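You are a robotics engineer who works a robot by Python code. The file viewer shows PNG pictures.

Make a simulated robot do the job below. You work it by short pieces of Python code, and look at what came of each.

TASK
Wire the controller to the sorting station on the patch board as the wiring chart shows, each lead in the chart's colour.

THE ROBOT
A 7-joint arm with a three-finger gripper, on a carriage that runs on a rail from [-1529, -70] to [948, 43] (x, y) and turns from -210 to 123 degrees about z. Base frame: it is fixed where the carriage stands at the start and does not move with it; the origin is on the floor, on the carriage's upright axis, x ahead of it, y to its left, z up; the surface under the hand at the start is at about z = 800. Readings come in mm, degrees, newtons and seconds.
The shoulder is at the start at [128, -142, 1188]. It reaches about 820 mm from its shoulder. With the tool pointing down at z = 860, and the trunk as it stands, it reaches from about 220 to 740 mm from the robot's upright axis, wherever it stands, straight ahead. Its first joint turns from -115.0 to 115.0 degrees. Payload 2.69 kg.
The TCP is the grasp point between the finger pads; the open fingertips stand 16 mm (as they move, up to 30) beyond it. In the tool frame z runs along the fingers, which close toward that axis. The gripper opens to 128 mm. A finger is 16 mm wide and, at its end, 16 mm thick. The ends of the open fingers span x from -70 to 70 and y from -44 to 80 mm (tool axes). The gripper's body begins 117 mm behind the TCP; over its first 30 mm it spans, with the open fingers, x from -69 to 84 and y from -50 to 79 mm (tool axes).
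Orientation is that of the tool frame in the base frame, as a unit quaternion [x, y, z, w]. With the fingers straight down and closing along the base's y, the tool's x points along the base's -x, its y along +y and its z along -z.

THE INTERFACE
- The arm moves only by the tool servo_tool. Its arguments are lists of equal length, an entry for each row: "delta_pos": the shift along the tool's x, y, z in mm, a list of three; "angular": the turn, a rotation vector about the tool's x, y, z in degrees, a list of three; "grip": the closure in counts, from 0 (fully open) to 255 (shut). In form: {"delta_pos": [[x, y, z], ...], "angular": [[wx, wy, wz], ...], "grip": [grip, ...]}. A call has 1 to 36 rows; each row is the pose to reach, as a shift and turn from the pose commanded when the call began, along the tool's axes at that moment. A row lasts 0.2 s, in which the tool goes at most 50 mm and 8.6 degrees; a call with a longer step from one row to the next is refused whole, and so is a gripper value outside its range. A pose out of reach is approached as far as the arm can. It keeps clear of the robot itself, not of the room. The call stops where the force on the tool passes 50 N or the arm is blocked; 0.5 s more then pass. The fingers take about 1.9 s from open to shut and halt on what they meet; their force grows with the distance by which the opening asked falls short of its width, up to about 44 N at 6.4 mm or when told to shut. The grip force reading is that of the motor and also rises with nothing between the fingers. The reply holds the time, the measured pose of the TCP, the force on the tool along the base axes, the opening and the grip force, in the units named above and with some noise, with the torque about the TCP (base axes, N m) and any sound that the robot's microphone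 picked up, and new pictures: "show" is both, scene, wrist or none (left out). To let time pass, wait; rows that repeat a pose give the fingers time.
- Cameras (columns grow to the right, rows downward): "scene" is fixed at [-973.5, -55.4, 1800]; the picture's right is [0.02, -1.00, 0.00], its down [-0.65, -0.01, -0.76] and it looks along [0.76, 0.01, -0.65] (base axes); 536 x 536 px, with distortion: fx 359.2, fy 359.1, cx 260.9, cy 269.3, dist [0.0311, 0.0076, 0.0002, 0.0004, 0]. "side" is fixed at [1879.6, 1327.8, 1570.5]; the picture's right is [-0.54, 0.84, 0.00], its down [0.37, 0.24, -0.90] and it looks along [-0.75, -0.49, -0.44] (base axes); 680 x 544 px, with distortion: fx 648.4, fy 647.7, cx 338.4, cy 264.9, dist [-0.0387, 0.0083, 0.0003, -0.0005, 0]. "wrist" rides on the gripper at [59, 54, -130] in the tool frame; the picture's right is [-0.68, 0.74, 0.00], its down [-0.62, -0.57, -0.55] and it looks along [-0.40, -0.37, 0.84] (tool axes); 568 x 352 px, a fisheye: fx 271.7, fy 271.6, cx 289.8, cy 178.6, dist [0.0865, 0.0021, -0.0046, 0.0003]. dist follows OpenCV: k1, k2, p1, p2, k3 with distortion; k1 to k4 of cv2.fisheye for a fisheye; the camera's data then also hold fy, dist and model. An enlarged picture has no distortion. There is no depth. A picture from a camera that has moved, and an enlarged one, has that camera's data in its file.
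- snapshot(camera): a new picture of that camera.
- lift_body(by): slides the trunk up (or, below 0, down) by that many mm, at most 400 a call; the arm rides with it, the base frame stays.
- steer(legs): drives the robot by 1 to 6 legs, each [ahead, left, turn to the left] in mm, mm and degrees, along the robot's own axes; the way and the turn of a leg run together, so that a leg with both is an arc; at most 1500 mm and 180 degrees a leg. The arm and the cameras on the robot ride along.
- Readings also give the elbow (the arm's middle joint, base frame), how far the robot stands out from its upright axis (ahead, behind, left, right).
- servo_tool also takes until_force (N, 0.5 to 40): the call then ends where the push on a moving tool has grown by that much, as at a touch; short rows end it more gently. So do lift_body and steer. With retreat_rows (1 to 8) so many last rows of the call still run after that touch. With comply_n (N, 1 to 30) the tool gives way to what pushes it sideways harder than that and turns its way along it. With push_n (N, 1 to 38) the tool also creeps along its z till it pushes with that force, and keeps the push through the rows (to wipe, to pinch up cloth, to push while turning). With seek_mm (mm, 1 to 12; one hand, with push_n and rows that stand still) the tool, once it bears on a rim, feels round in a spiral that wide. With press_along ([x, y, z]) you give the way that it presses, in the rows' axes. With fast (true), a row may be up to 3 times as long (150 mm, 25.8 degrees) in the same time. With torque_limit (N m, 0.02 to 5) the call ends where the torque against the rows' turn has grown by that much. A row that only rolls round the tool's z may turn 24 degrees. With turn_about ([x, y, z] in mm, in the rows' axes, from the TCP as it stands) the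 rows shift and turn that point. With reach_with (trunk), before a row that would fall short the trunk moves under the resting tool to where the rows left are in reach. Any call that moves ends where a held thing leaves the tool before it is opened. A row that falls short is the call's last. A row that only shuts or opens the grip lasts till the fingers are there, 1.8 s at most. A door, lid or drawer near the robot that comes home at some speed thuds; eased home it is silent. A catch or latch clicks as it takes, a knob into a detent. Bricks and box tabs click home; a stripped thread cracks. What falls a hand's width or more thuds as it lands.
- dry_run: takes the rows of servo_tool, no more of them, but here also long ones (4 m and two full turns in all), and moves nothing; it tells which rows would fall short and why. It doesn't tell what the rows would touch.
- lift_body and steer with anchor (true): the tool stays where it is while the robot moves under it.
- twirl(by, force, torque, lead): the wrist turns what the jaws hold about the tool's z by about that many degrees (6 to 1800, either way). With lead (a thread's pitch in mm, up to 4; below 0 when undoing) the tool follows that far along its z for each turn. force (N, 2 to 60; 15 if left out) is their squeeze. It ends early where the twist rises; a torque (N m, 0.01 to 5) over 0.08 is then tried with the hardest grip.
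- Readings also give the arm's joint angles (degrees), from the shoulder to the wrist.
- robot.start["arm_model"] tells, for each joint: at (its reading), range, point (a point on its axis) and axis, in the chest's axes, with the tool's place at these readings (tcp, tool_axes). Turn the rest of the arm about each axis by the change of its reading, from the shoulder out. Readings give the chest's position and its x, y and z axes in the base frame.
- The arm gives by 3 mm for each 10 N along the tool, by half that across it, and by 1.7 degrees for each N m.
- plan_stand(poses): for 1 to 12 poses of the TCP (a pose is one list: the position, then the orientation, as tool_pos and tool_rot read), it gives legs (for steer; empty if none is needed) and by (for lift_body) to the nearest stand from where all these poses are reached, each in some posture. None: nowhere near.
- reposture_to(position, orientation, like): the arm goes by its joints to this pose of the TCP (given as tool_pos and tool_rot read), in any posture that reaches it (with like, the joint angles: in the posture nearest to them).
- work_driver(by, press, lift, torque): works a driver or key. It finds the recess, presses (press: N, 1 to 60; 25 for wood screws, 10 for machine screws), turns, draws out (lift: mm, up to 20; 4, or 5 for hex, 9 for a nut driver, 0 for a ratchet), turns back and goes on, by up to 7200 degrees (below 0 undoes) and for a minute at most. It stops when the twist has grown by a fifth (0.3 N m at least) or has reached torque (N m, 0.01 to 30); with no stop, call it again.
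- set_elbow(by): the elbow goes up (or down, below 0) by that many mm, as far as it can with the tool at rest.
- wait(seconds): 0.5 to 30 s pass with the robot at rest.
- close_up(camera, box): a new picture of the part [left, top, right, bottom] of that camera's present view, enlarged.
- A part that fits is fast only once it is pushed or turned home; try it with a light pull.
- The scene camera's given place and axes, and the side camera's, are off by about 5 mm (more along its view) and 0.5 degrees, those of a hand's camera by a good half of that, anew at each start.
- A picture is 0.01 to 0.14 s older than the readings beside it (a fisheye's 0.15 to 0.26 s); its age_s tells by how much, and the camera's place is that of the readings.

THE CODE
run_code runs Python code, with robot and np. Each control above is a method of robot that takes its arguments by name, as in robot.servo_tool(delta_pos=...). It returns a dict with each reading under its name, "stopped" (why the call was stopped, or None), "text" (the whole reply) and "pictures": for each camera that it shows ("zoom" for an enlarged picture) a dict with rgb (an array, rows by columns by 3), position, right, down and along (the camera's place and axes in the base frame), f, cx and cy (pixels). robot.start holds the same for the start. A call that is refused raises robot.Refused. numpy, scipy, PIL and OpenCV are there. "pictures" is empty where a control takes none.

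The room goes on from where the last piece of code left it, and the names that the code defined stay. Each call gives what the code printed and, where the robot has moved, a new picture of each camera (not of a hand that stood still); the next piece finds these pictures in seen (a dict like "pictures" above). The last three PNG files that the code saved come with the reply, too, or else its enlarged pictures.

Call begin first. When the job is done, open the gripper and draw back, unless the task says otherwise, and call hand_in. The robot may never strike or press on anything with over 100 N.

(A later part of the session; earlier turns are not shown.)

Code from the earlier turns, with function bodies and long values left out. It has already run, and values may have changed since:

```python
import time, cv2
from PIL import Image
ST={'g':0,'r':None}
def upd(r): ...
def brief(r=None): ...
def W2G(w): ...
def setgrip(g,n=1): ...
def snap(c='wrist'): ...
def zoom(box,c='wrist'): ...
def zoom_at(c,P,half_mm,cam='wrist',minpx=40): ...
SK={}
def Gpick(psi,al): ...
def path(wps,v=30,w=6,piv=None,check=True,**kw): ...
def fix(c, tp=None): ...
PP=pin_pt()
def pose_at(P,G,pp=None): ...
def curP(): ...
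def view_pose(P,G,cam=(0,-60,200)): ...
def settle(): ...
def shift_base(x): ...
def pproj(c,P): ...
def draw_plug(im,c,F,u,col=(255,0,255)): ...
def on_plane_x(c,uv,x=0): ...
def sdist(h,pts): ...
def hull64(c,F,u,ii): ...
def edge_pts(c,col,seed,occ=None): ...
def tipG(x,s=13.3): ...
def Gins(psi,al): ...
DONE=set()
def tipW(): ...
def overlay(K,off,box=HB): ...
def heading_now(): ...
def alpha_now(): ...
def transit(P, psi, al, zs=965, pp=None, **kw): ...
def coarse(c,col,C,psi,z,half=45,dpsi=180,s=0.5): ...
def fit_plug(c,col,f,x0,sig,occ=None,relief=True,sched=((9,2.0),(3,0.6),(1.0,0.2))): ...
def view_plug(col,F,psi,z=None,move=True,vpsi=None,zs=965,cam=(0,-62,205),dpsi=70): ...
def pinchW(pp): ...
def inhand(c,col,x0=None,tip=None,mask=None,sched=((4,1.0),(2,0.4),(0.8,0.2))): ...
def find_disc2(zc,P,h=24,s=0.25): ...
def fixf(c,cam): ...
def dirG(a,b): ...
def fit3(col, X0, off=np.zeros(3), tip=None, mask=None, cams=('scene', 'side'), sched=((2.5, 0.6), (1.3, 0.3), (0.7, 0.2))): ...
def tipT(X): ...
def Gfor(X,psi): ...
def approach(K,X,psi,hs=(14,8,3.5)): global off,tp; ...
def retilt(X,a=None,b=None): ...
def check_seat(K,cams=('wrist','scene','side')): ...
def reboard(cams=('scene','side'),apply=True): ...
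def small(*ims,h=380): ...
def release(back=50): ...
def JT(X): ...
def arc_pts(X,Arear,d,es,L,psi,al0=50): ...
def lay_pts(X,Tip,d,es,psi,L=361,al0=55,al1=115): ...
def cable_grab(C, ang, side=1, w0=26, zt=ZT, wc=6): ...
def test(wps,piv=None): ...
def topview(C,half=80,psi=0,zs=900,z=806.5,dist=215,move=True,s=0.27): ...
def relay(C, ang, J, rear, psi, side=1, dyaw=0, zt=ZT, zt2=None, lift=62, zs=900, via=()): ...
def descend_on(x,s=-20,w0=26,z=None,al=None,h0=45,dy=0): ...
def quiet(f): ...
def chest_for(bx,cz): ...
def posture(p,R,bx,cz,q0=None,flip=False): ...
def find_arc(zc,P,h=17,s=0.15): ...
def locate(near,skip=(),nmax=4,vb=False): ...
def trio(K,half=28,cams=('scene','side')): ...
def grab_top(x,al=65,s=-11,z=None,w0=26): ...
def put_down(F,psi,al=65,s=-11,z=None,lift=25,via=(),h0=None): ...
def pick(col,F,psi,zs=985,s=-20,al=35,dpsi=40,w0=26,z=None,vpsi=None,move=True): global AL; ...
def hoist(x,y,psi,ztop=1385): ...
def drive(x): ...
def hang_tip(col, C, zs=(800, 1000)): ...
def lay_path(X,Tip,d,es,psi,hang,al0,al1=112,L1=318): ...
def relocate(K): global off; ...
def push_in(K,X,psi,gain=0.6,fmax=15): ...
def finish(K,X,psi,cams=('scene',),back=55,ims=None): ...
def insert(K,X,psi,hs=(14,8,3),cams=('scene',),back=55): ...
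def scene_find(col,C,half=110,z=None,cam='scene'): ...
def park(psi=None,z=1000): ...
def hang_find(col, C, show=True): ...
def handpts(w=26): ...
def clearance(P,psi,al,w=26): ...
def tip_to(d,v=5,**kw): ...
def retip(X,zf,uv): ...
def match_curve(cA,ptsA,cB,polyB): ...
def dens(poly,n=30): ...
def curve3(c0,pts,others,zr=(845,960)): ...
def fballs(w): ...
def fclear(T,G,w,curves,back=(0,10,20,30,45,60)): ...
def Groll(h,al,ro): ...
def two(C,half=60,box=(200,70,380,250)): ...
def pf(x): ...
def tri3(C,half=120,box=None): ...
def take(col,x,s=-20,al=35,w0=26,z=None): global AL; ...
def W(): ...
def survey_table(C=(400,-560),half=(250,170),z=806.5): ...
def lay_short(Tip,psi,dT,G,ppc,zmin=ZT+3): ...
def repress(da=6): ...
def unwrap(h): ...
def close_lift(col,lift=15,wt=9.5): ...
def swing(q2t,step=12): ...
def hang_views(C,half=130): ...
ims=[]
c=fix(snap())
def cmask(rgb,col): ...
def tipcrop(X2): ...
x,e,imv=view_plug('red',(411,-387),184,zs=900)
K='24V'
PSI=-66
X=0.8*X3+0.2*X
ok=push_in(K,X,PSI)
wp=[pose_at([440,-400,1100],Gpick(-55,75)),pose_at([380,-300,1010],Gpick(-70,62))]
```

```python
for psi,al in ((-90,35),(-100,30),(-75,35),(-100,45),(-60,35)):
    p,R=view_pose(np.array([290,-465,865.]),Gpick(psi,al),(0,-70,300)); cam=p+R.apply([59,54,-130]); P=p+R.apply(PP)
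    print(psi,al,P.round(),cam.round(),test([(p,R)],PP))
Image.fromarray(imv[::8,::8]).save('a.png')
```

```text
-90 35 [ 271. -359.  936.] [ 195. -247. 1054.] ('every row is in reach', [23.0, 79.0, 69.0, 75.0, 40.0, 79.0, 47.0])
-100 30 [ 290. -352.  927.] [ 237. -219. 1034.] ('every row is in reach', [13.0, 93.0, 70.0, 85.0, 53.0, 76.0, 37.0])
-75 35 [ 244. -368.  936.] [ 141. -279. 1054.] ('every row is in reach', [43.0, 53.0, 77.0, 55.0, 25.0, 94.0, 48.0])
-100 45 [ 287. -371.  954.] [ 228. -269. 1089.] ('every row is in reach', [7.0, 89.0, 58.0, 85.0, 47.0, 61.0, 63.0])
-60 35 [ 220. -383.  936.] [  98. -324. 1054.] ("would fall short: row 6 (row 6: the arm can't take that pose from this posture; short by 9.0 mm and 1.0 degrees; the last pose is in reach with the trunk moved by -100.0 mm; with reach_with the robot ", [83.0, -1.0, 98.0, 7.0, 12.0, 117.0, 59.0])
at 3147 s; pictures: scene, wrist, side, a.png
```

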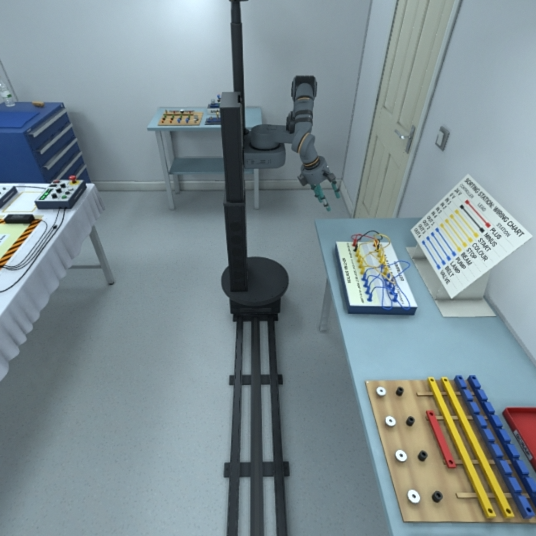

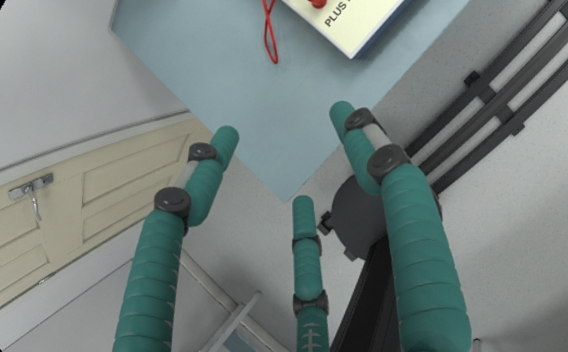

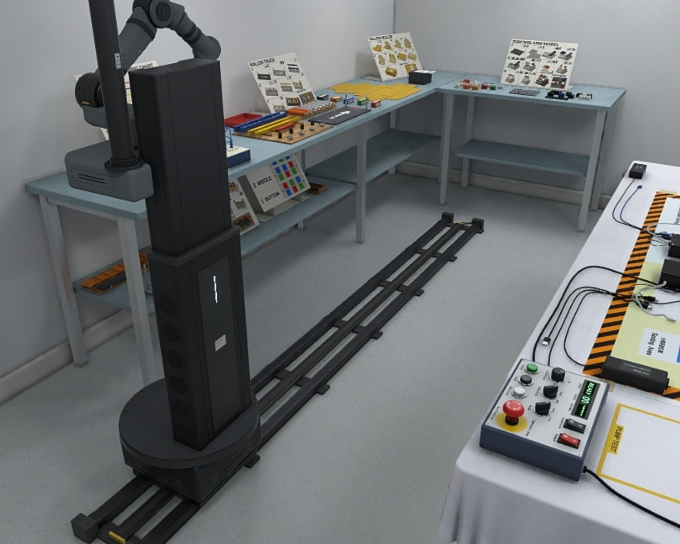

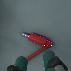

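```python
setgrip(W2G(26),3)
wp=[pose_at([330,-320,970],Gpick(-88,45)),pose_at([290,-335,935],Gpick(-100,30))]
path(wp,piv=PP,v=10,w=4,until_force=3); settle(); brief()
def rowshot(ks,half=26):
    out=[]; c=fix(snap())
    for k in ks:
        o,n=locate(k); z=zoom_at(c,SK[k]+[0,0,16],half)
        if z is None: out.append(np.zeros((300,240,3),np.uint8)); continue
        z=fix(z); im=z['rgb'].copy(); draw_plug(im,z,SK[k]+o,np.array([0,0,-1.]))
        m=pproj(z,SK[k]+o+[0,0,16]); a=pproj(z,SK[k]+o+[0,0,36])-pproj(z,SK[k]+o); ang=np.degrees(np.arctan2(a[0],-a[1])); s=230/np.linalg.norm(a)*0.8
        M=cv2.getRotationMatrix2D((float(m[0]),float(m[1])),ang,s); M[:,2]+=np.array([120,140])-m
        t=cv2.warpAffine(im,M,(240,300)); cv2.putText(t,k,(4,18),0,0.6,(255,0,255),2); out.append(t); print(k,o.round(1),n,end='; ')
    return np.hstack(out)
a=rowshot(['24V','0V','IN1','IN2']); b=rowshot(['PLUS','MINUS','BEAM','COLOUR'])
Image.fromarray(np.vstack([a,b])).save('a.png')
```

```text
pos [294.9, -311.8, 955.0] F [0.14, 0.06, 0.08] w 26.6 gf 0.2 q [14.1, 94.4, 67.5, 86.6, 49.7, 77.5, 36.8] stop None
24V [-0.2 -0.6  0.1] 4; 0V [-0.3 -0.2  0.3] 4; IN1 [-0.3 -0.2  0.3] 4; IN2 [-0.3 -0.5  0.1] 4; PLUS [-0.2 -0.7  0.1] 4; MINUS [-0.2 -0.5  0.2] 4; BEAM [-0.2 -0.4  0.2] 4; COLOUR [-0.2 -0.4  0.2] 4;
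at 3154 s; pictures: scene, wrist, side, a.png
```

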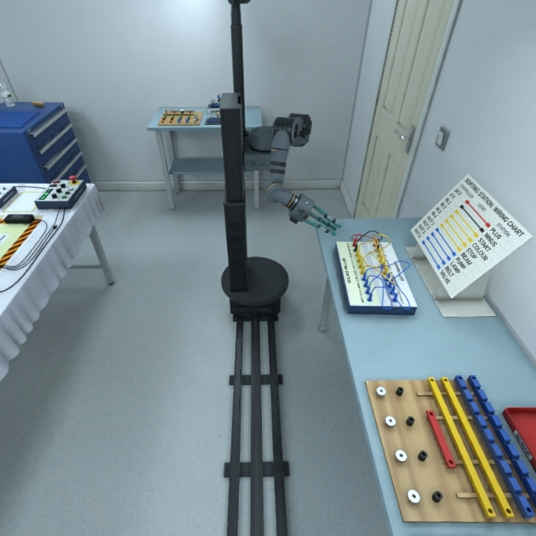

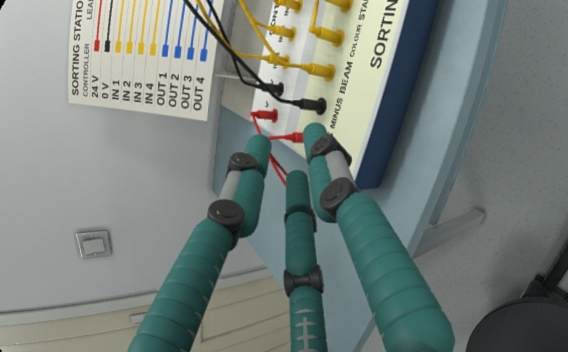

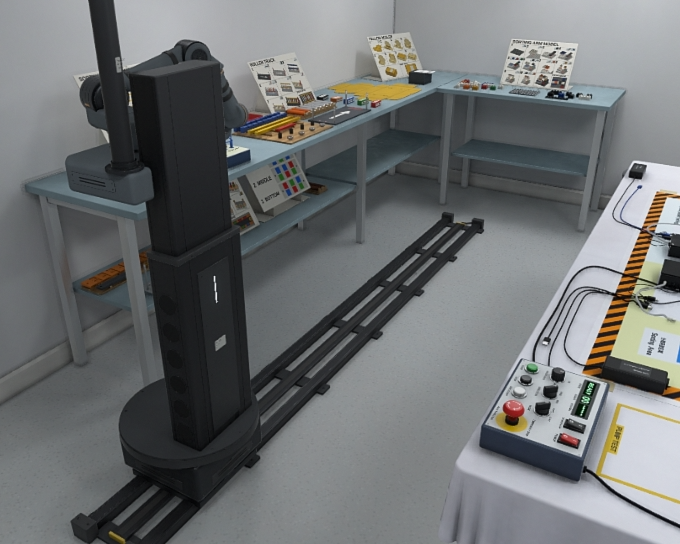

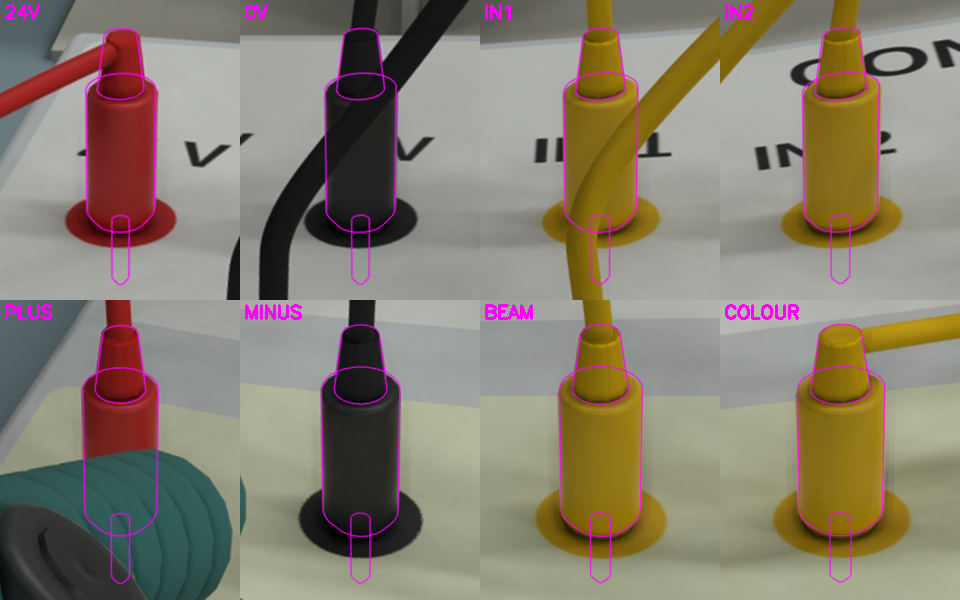

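```python
x0b=ST['r']['robot x, y, heading'][0]
drive(x0b-135); upd(robot.wait(seconds=1)); print(curP())
a=rowshot(['IN2','IN3','IN4','OUT1']); b=rowshot(['COLOUR','START','STOP','BELT']); w1=snap()['rgb']
Image.fromarray(np.vstack([a,b])).save('a.png')
drive(x0b-255); upd(robot.wait(seconds=1)); print(curP())
a=rowshot(['OUT1','OUT2','OUT3','OUT4']); b=rowshot(['BELT','PUMP','VALVE','LAMP'])
Image.fromarray(np.vstack([a,b])).save('b.png'); Image.fromarray(w1).save('c.png')
```

```text
base [623.6, 30.8, -86.4] None
[ 155.78 -340.1   933.09]
IN2 [-1.  -1.1 -0.8] 4; IN3 [-1.  -1.  -0.8] 4; IN4 [-1.  -1.1 -0.8] 4; OUT1 [-0.9 -1.3 -1. ] 4; COLOUR [-0.7 -1.7 -1.2] 4; START [-0.8 -1.5 -1.1] 4; STOP [-0.8 -1.4 -1. ] 4; BELT [-0.7 -0.9 -0.6] 4; base [511.4, 27.2, -86.2] None
[  40.97 -345.32  933.34]
OUT1 [-0.3 -1.  -0.4] 4; OUT2 [-0.3 -1.  -0.4] 4; OUT3 [-0.3 -1.  -0.4] 4; OUT4 [-0.3 -0.8 -0.4] 4; BELT [-0.2 -0.9 -0.4] 4; PUMP [-0.2 -0.8 -0.3] 4; VALVE [-0.2 -0.7 -0.3] 4; LAMP [-0.2 -0.7 -0.3] 4;
at 3159 s; pictures: scene, wrist, side, a.png, b.png, c.png
```

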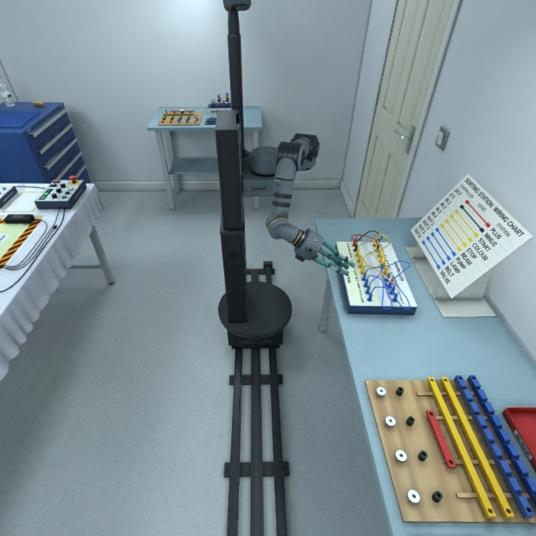

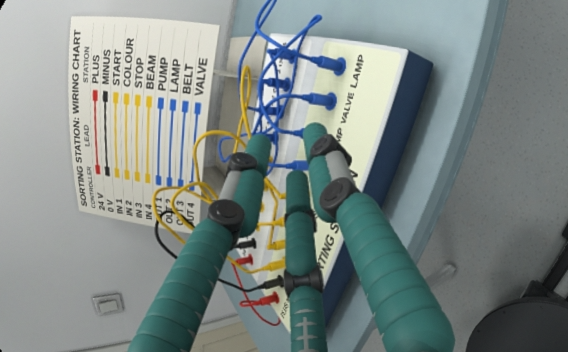

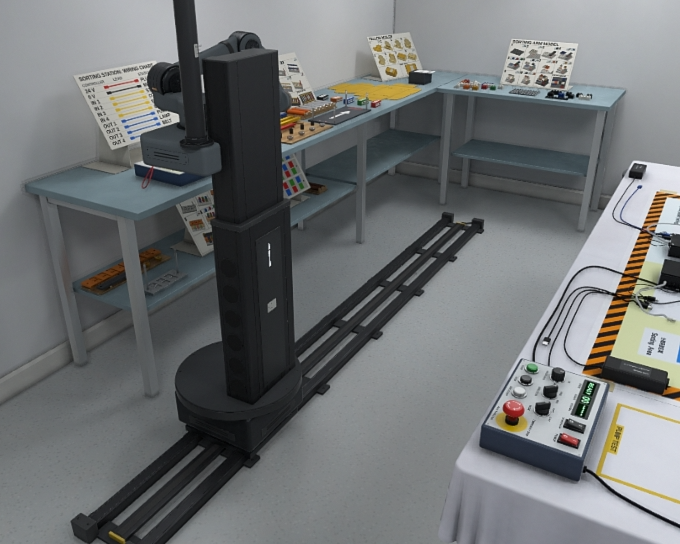

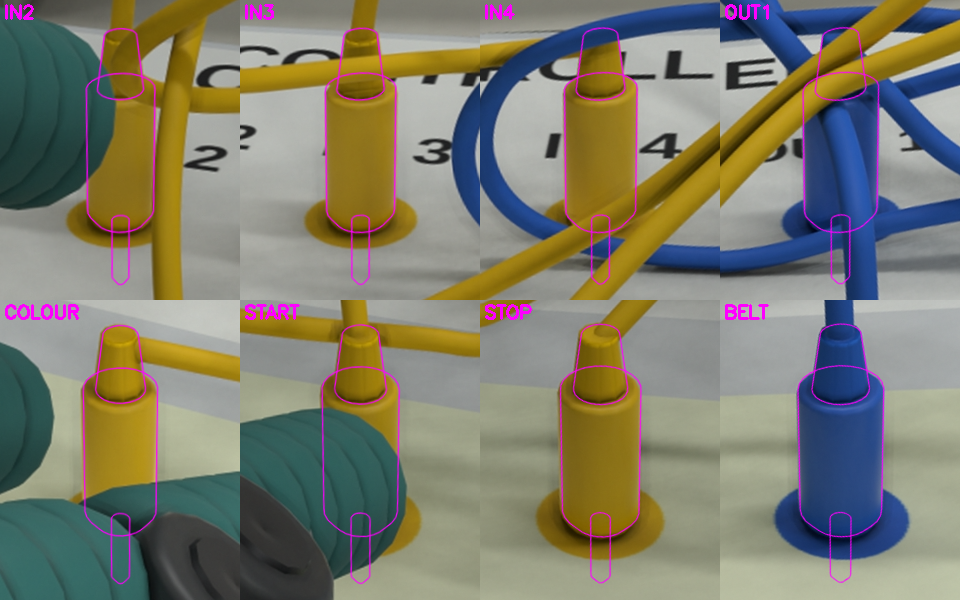

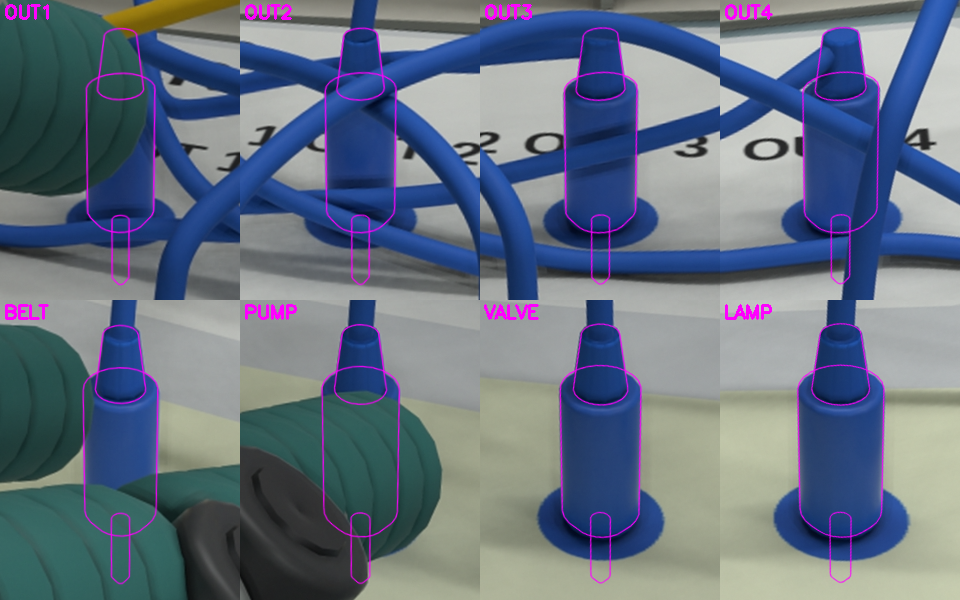

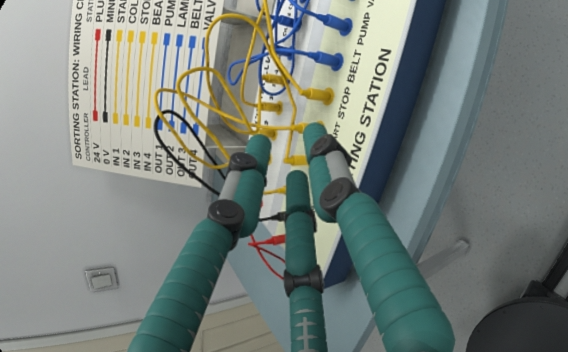

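```python
ch=zoom([50,0,250,235])['rgb']; ch=np.rot90(ch,-1)
rows=[]
for dx in (-215,-175,-95):
    drive(x0b+dx); upd(robot.wait(seconds=1)); rows.append(rowshot(['IN4','OUT1','START','PUMP']))
Image.fromarray(np.vstack(rows)).save('a.png'); Image.fromarray(np.ascontiguousarray(ch)).save('b.png')
```

```text
base [548.0, 24.3, -86.6] None
IN4 [ 0.7 -0.6  0.2] 4; OUT1 [ 0.7 -0.8  0.1] 4; START [ 0.7 -0.7  0.1] 4; PUMP [ 0.7 -0.8  0.1] 4; base [583.7, 27.7, -86.3] None
IN4 [ 0.3 -1.5 -0.6] 4; OUT1 [ 0.3 -1.6 -0.7] 4; START [ 0.3 -1.6 -0.7] 4; PUMP [ 0.3 -1.7 -0.8] 4; base [673.4, 32.8, -86.2] None
IN4 [-0.8 -1.4 -0.3] 4; OUT1 [-0.7 -1.2 -0.3] 4; START [-0.7 -1.5 -0.5] 4;
at 3167 s; pictures: scene, wrist, side, a.png, b.png
```

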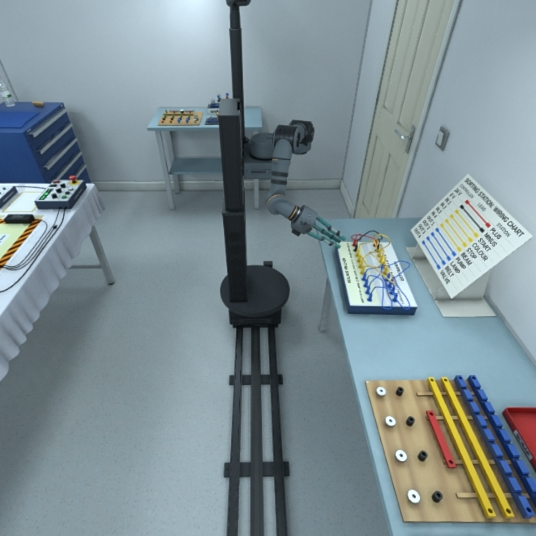

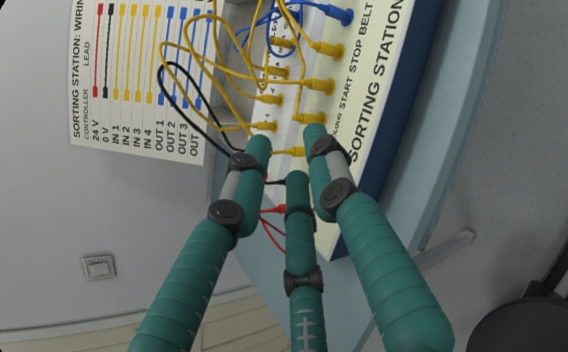

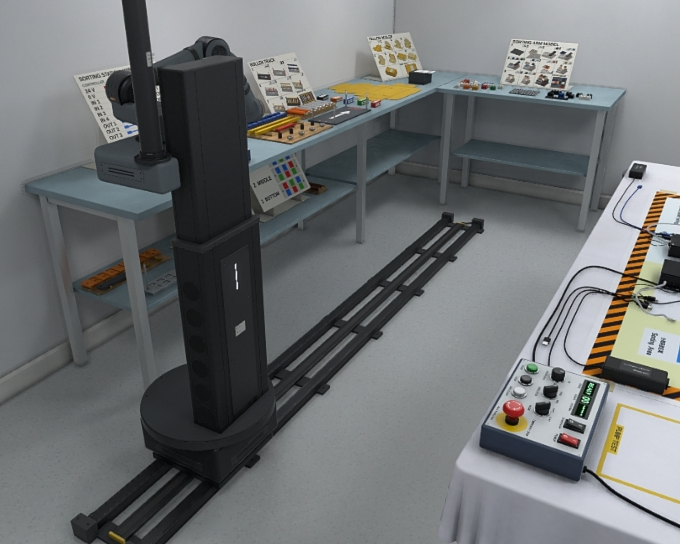

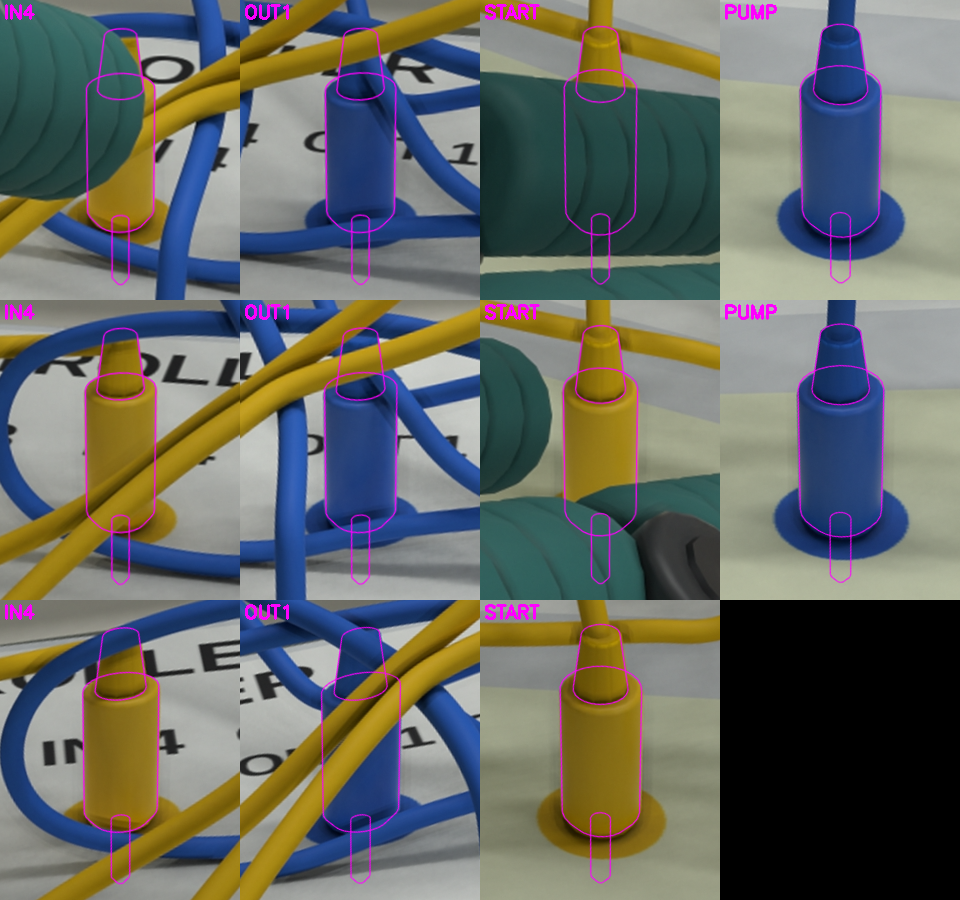

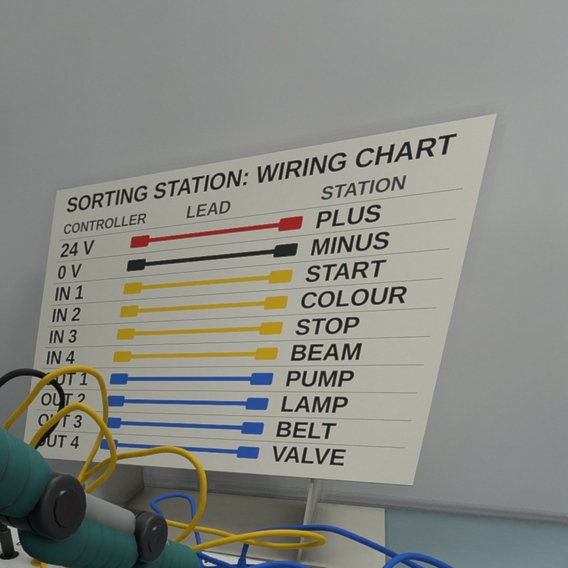

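```python
path([pose_at([200,-300,1010],Gpick(-90,45))],piv=PP,v=12,w=4); upd(robot.lift_body(by=100,until_force=5))
p,R=view_pose(np.array([140,-490,900.]),Gpick(-50,70),(0,-130,390)); print(p+R.apply(PP),test([(p,R)],PP))
path([(p,R)],piv=PP,v=12,w=4); setgrip(0,5); settle(); brief()
c=fix(snap()); ims=[]
for C in ([235,-490,900],[60,-490,900]):
    z=zoom_at(c,np.array(C,float),125); 
    if z is not None: ims.append(z['rgb'])
Image.fromarray(small(*ims,h=620)).save('a.png')
```

```text
[  72.76 -438.02 1120.69] ('would fall short: row 5, 6 (row 5: the arm is stretched; short by 22.0 mm and 5.0 degrees; no clear posture reaches the last pose from here; it does with the tool turned by [-23.0, 16.0, -10.0] degree', [76.0, -11.0, 76.0, 7.0, -18.0, 120.0, 74.0])
Traceback (most recent call last):
  File "code284", line 3, in <module>
    path([(p,R)],piv=PP,v=12,w=4); setgrip(0,5); settle(); brief()
    ~~~~^^^^^^^^^^^^^^^^^^^^^^^^^
  File "code11", line 27, in path
    if 'short by' in t or 'out of reach' in t: raise Short(t)
                                               ^^^^^^^^^^^^^^
Short: would fall short: row 14, 15, 16, 17, 18 (row 14: the arm is stretched; short by 9.0 mm and 2.0 degrees; no clear posture reaches the last pose from here; it does with the tool turned by [-23.0, 16.0, -10.0] degrees about the base axes; with reach_with the robot looks for a place from which the rows are in reach)
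at 3177 s; pictures: scene, wrist, side
```

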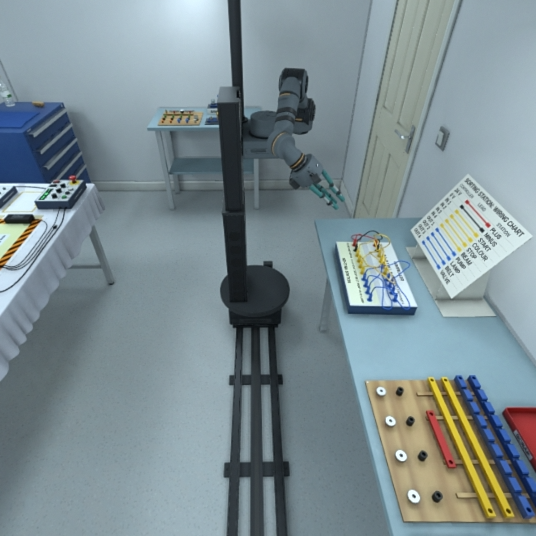

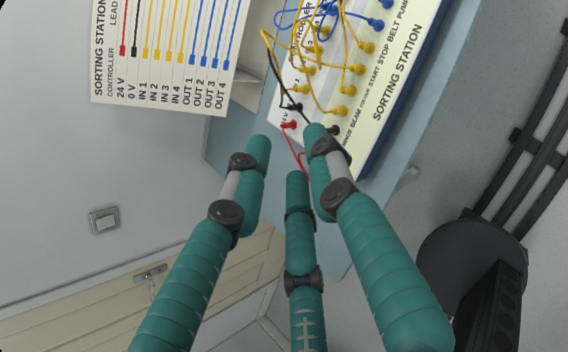

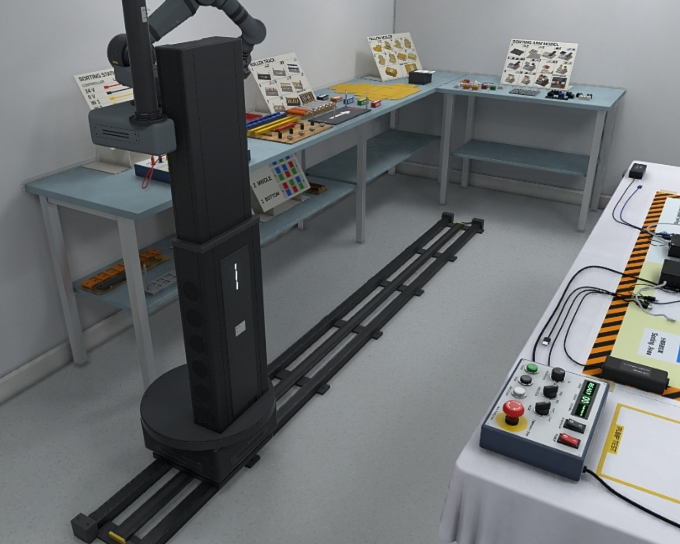

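```python
drive(540)
p,R=view_pose(np.array([140,-490,900.]),Gpick(-70,65),(0,-60,400)); print(p+R.apply(PP),test([(p,R)],PP))
path([(p,R)],piv=PP,v=12,w=4); setgrip(0,5); settle(); brief()
c=fix(snap()); ims=[]
for C in ([225,-490,890],[60,-490,890]):
    z=zoom_at(c,np.array(C,float),115); 
    if z is not None: ims.append(z['rgb'])
Image.fromarray(small(*ims,h=620)).save('a.png')
```

```text
base [536.2, 24.6, -86.3] None
[  40.92 -449.51 1093.66] ('every row is in reach', [33.0, 42.0, 58.0, 53.0, 2.0, 85.0, 85.0])
pos [37.2, -446.0, 1123.8] F [0.19, -0.32, -0.14] w 127.6 gf 0.1 q [33.4, 40.8, 58.4, 52.7, 2.1, 84.5, 86.0] stop None
at 3185 s; pictures: scene, wrist, side, a.png
```

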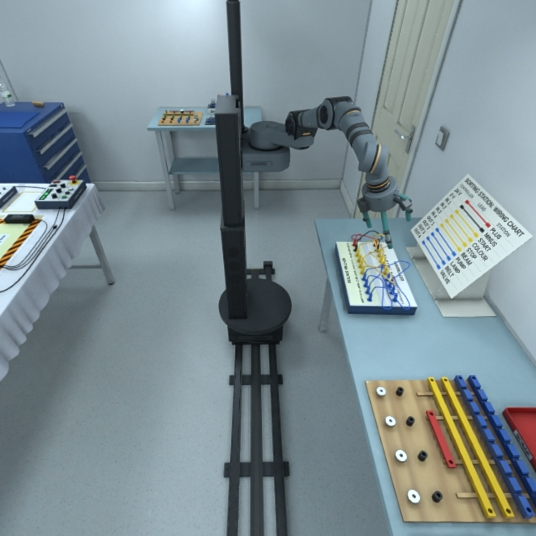

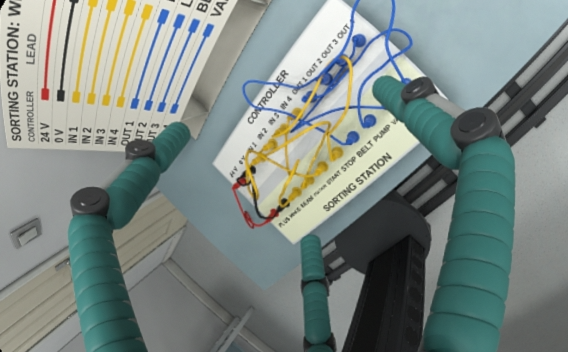

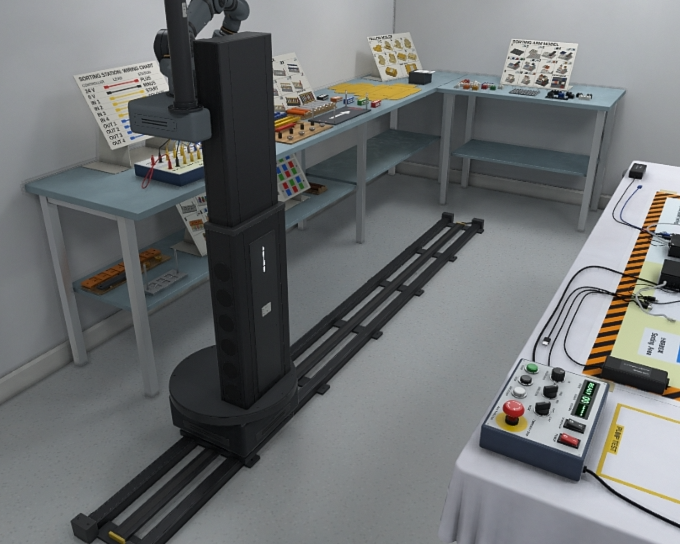

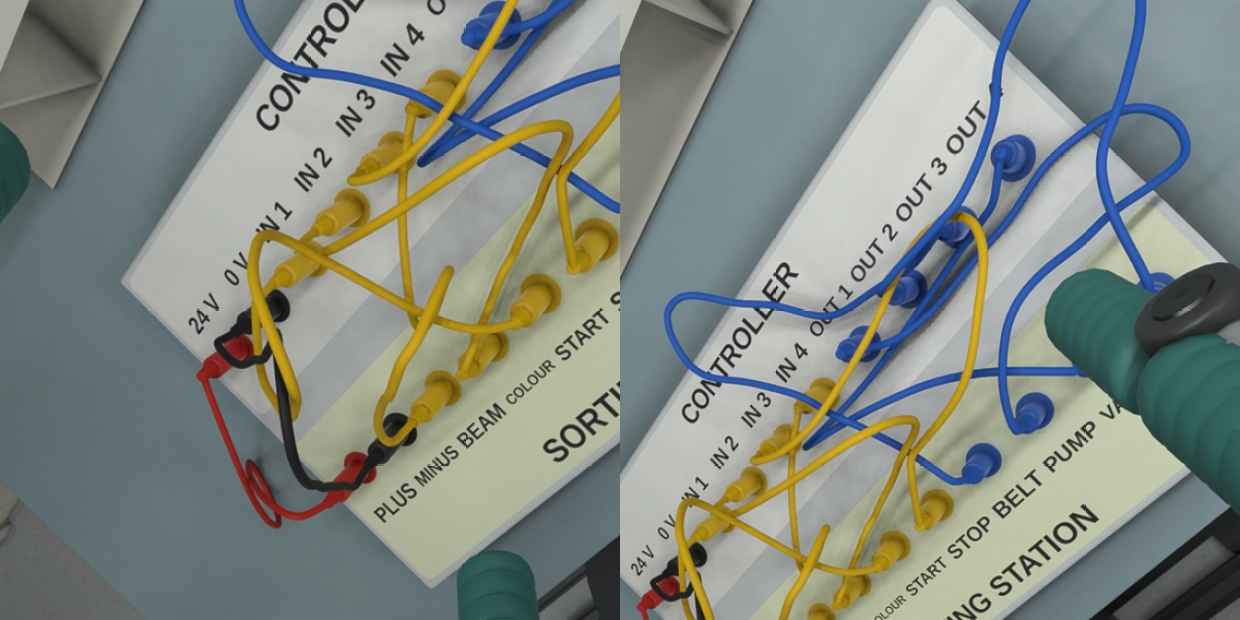

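```python
wp=[pose_at([90,-300,1200],Gpick(-70,65))]
print(test(wp,PP)); path(wp,piv=PP,v=15,w=4); drive(100); upd(robot.wait(seconds=3)); brief(); print(curP())
V=hang_views([140,-480,890],230); Image.fromarray(small(*[v['rgb'] for v in V],h=560)).save('a.png')
```

```text
('every row is in reach', [32.0, 60.0, 33.0, 76.0, -5.0, 96.0, 66.0])
base [114.4, 8.5, -86.0] None
pos [-332.1, -316.9, 1230.3] F [0.09, -0.13, 0.0] w 127.6 gf 0.0 q [32.2, 59.8, 32.8, 77.0, -4.6, 95.3, 66.1] stop None
[-330.33 -321.75 1200.7 ]
at 3194 s; pictures: scene, wrist, side, a.png
```

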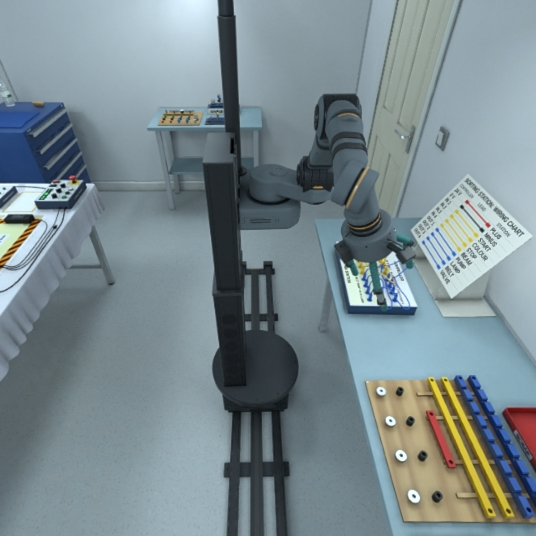

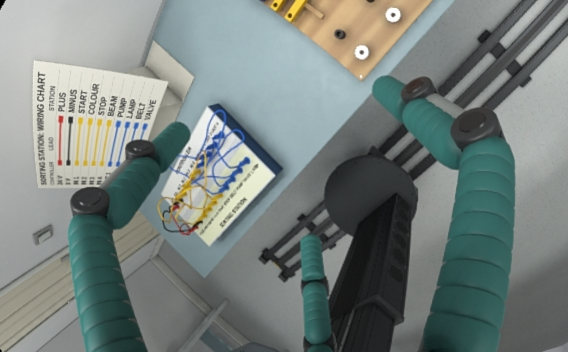

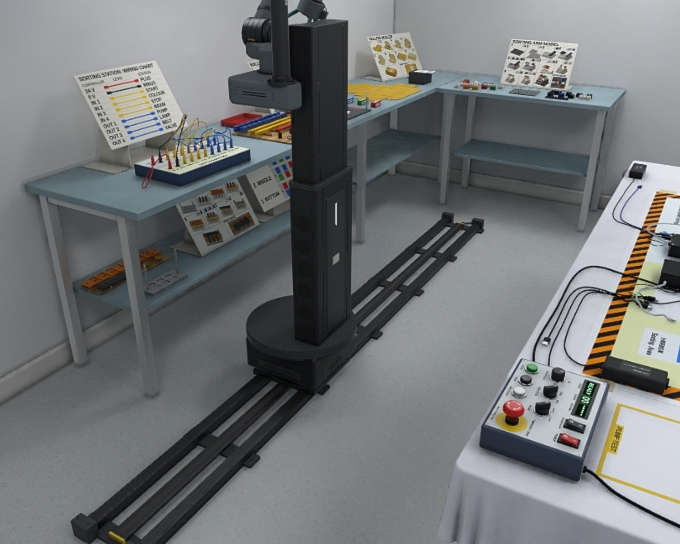

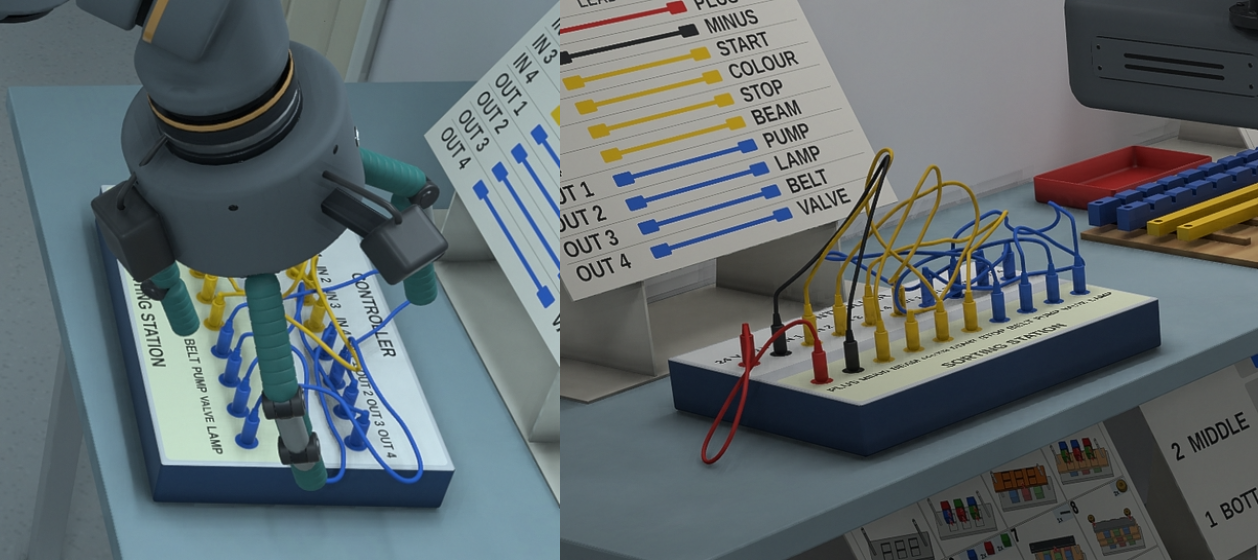

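Request:
hand_in()

```text
Handed in.
```

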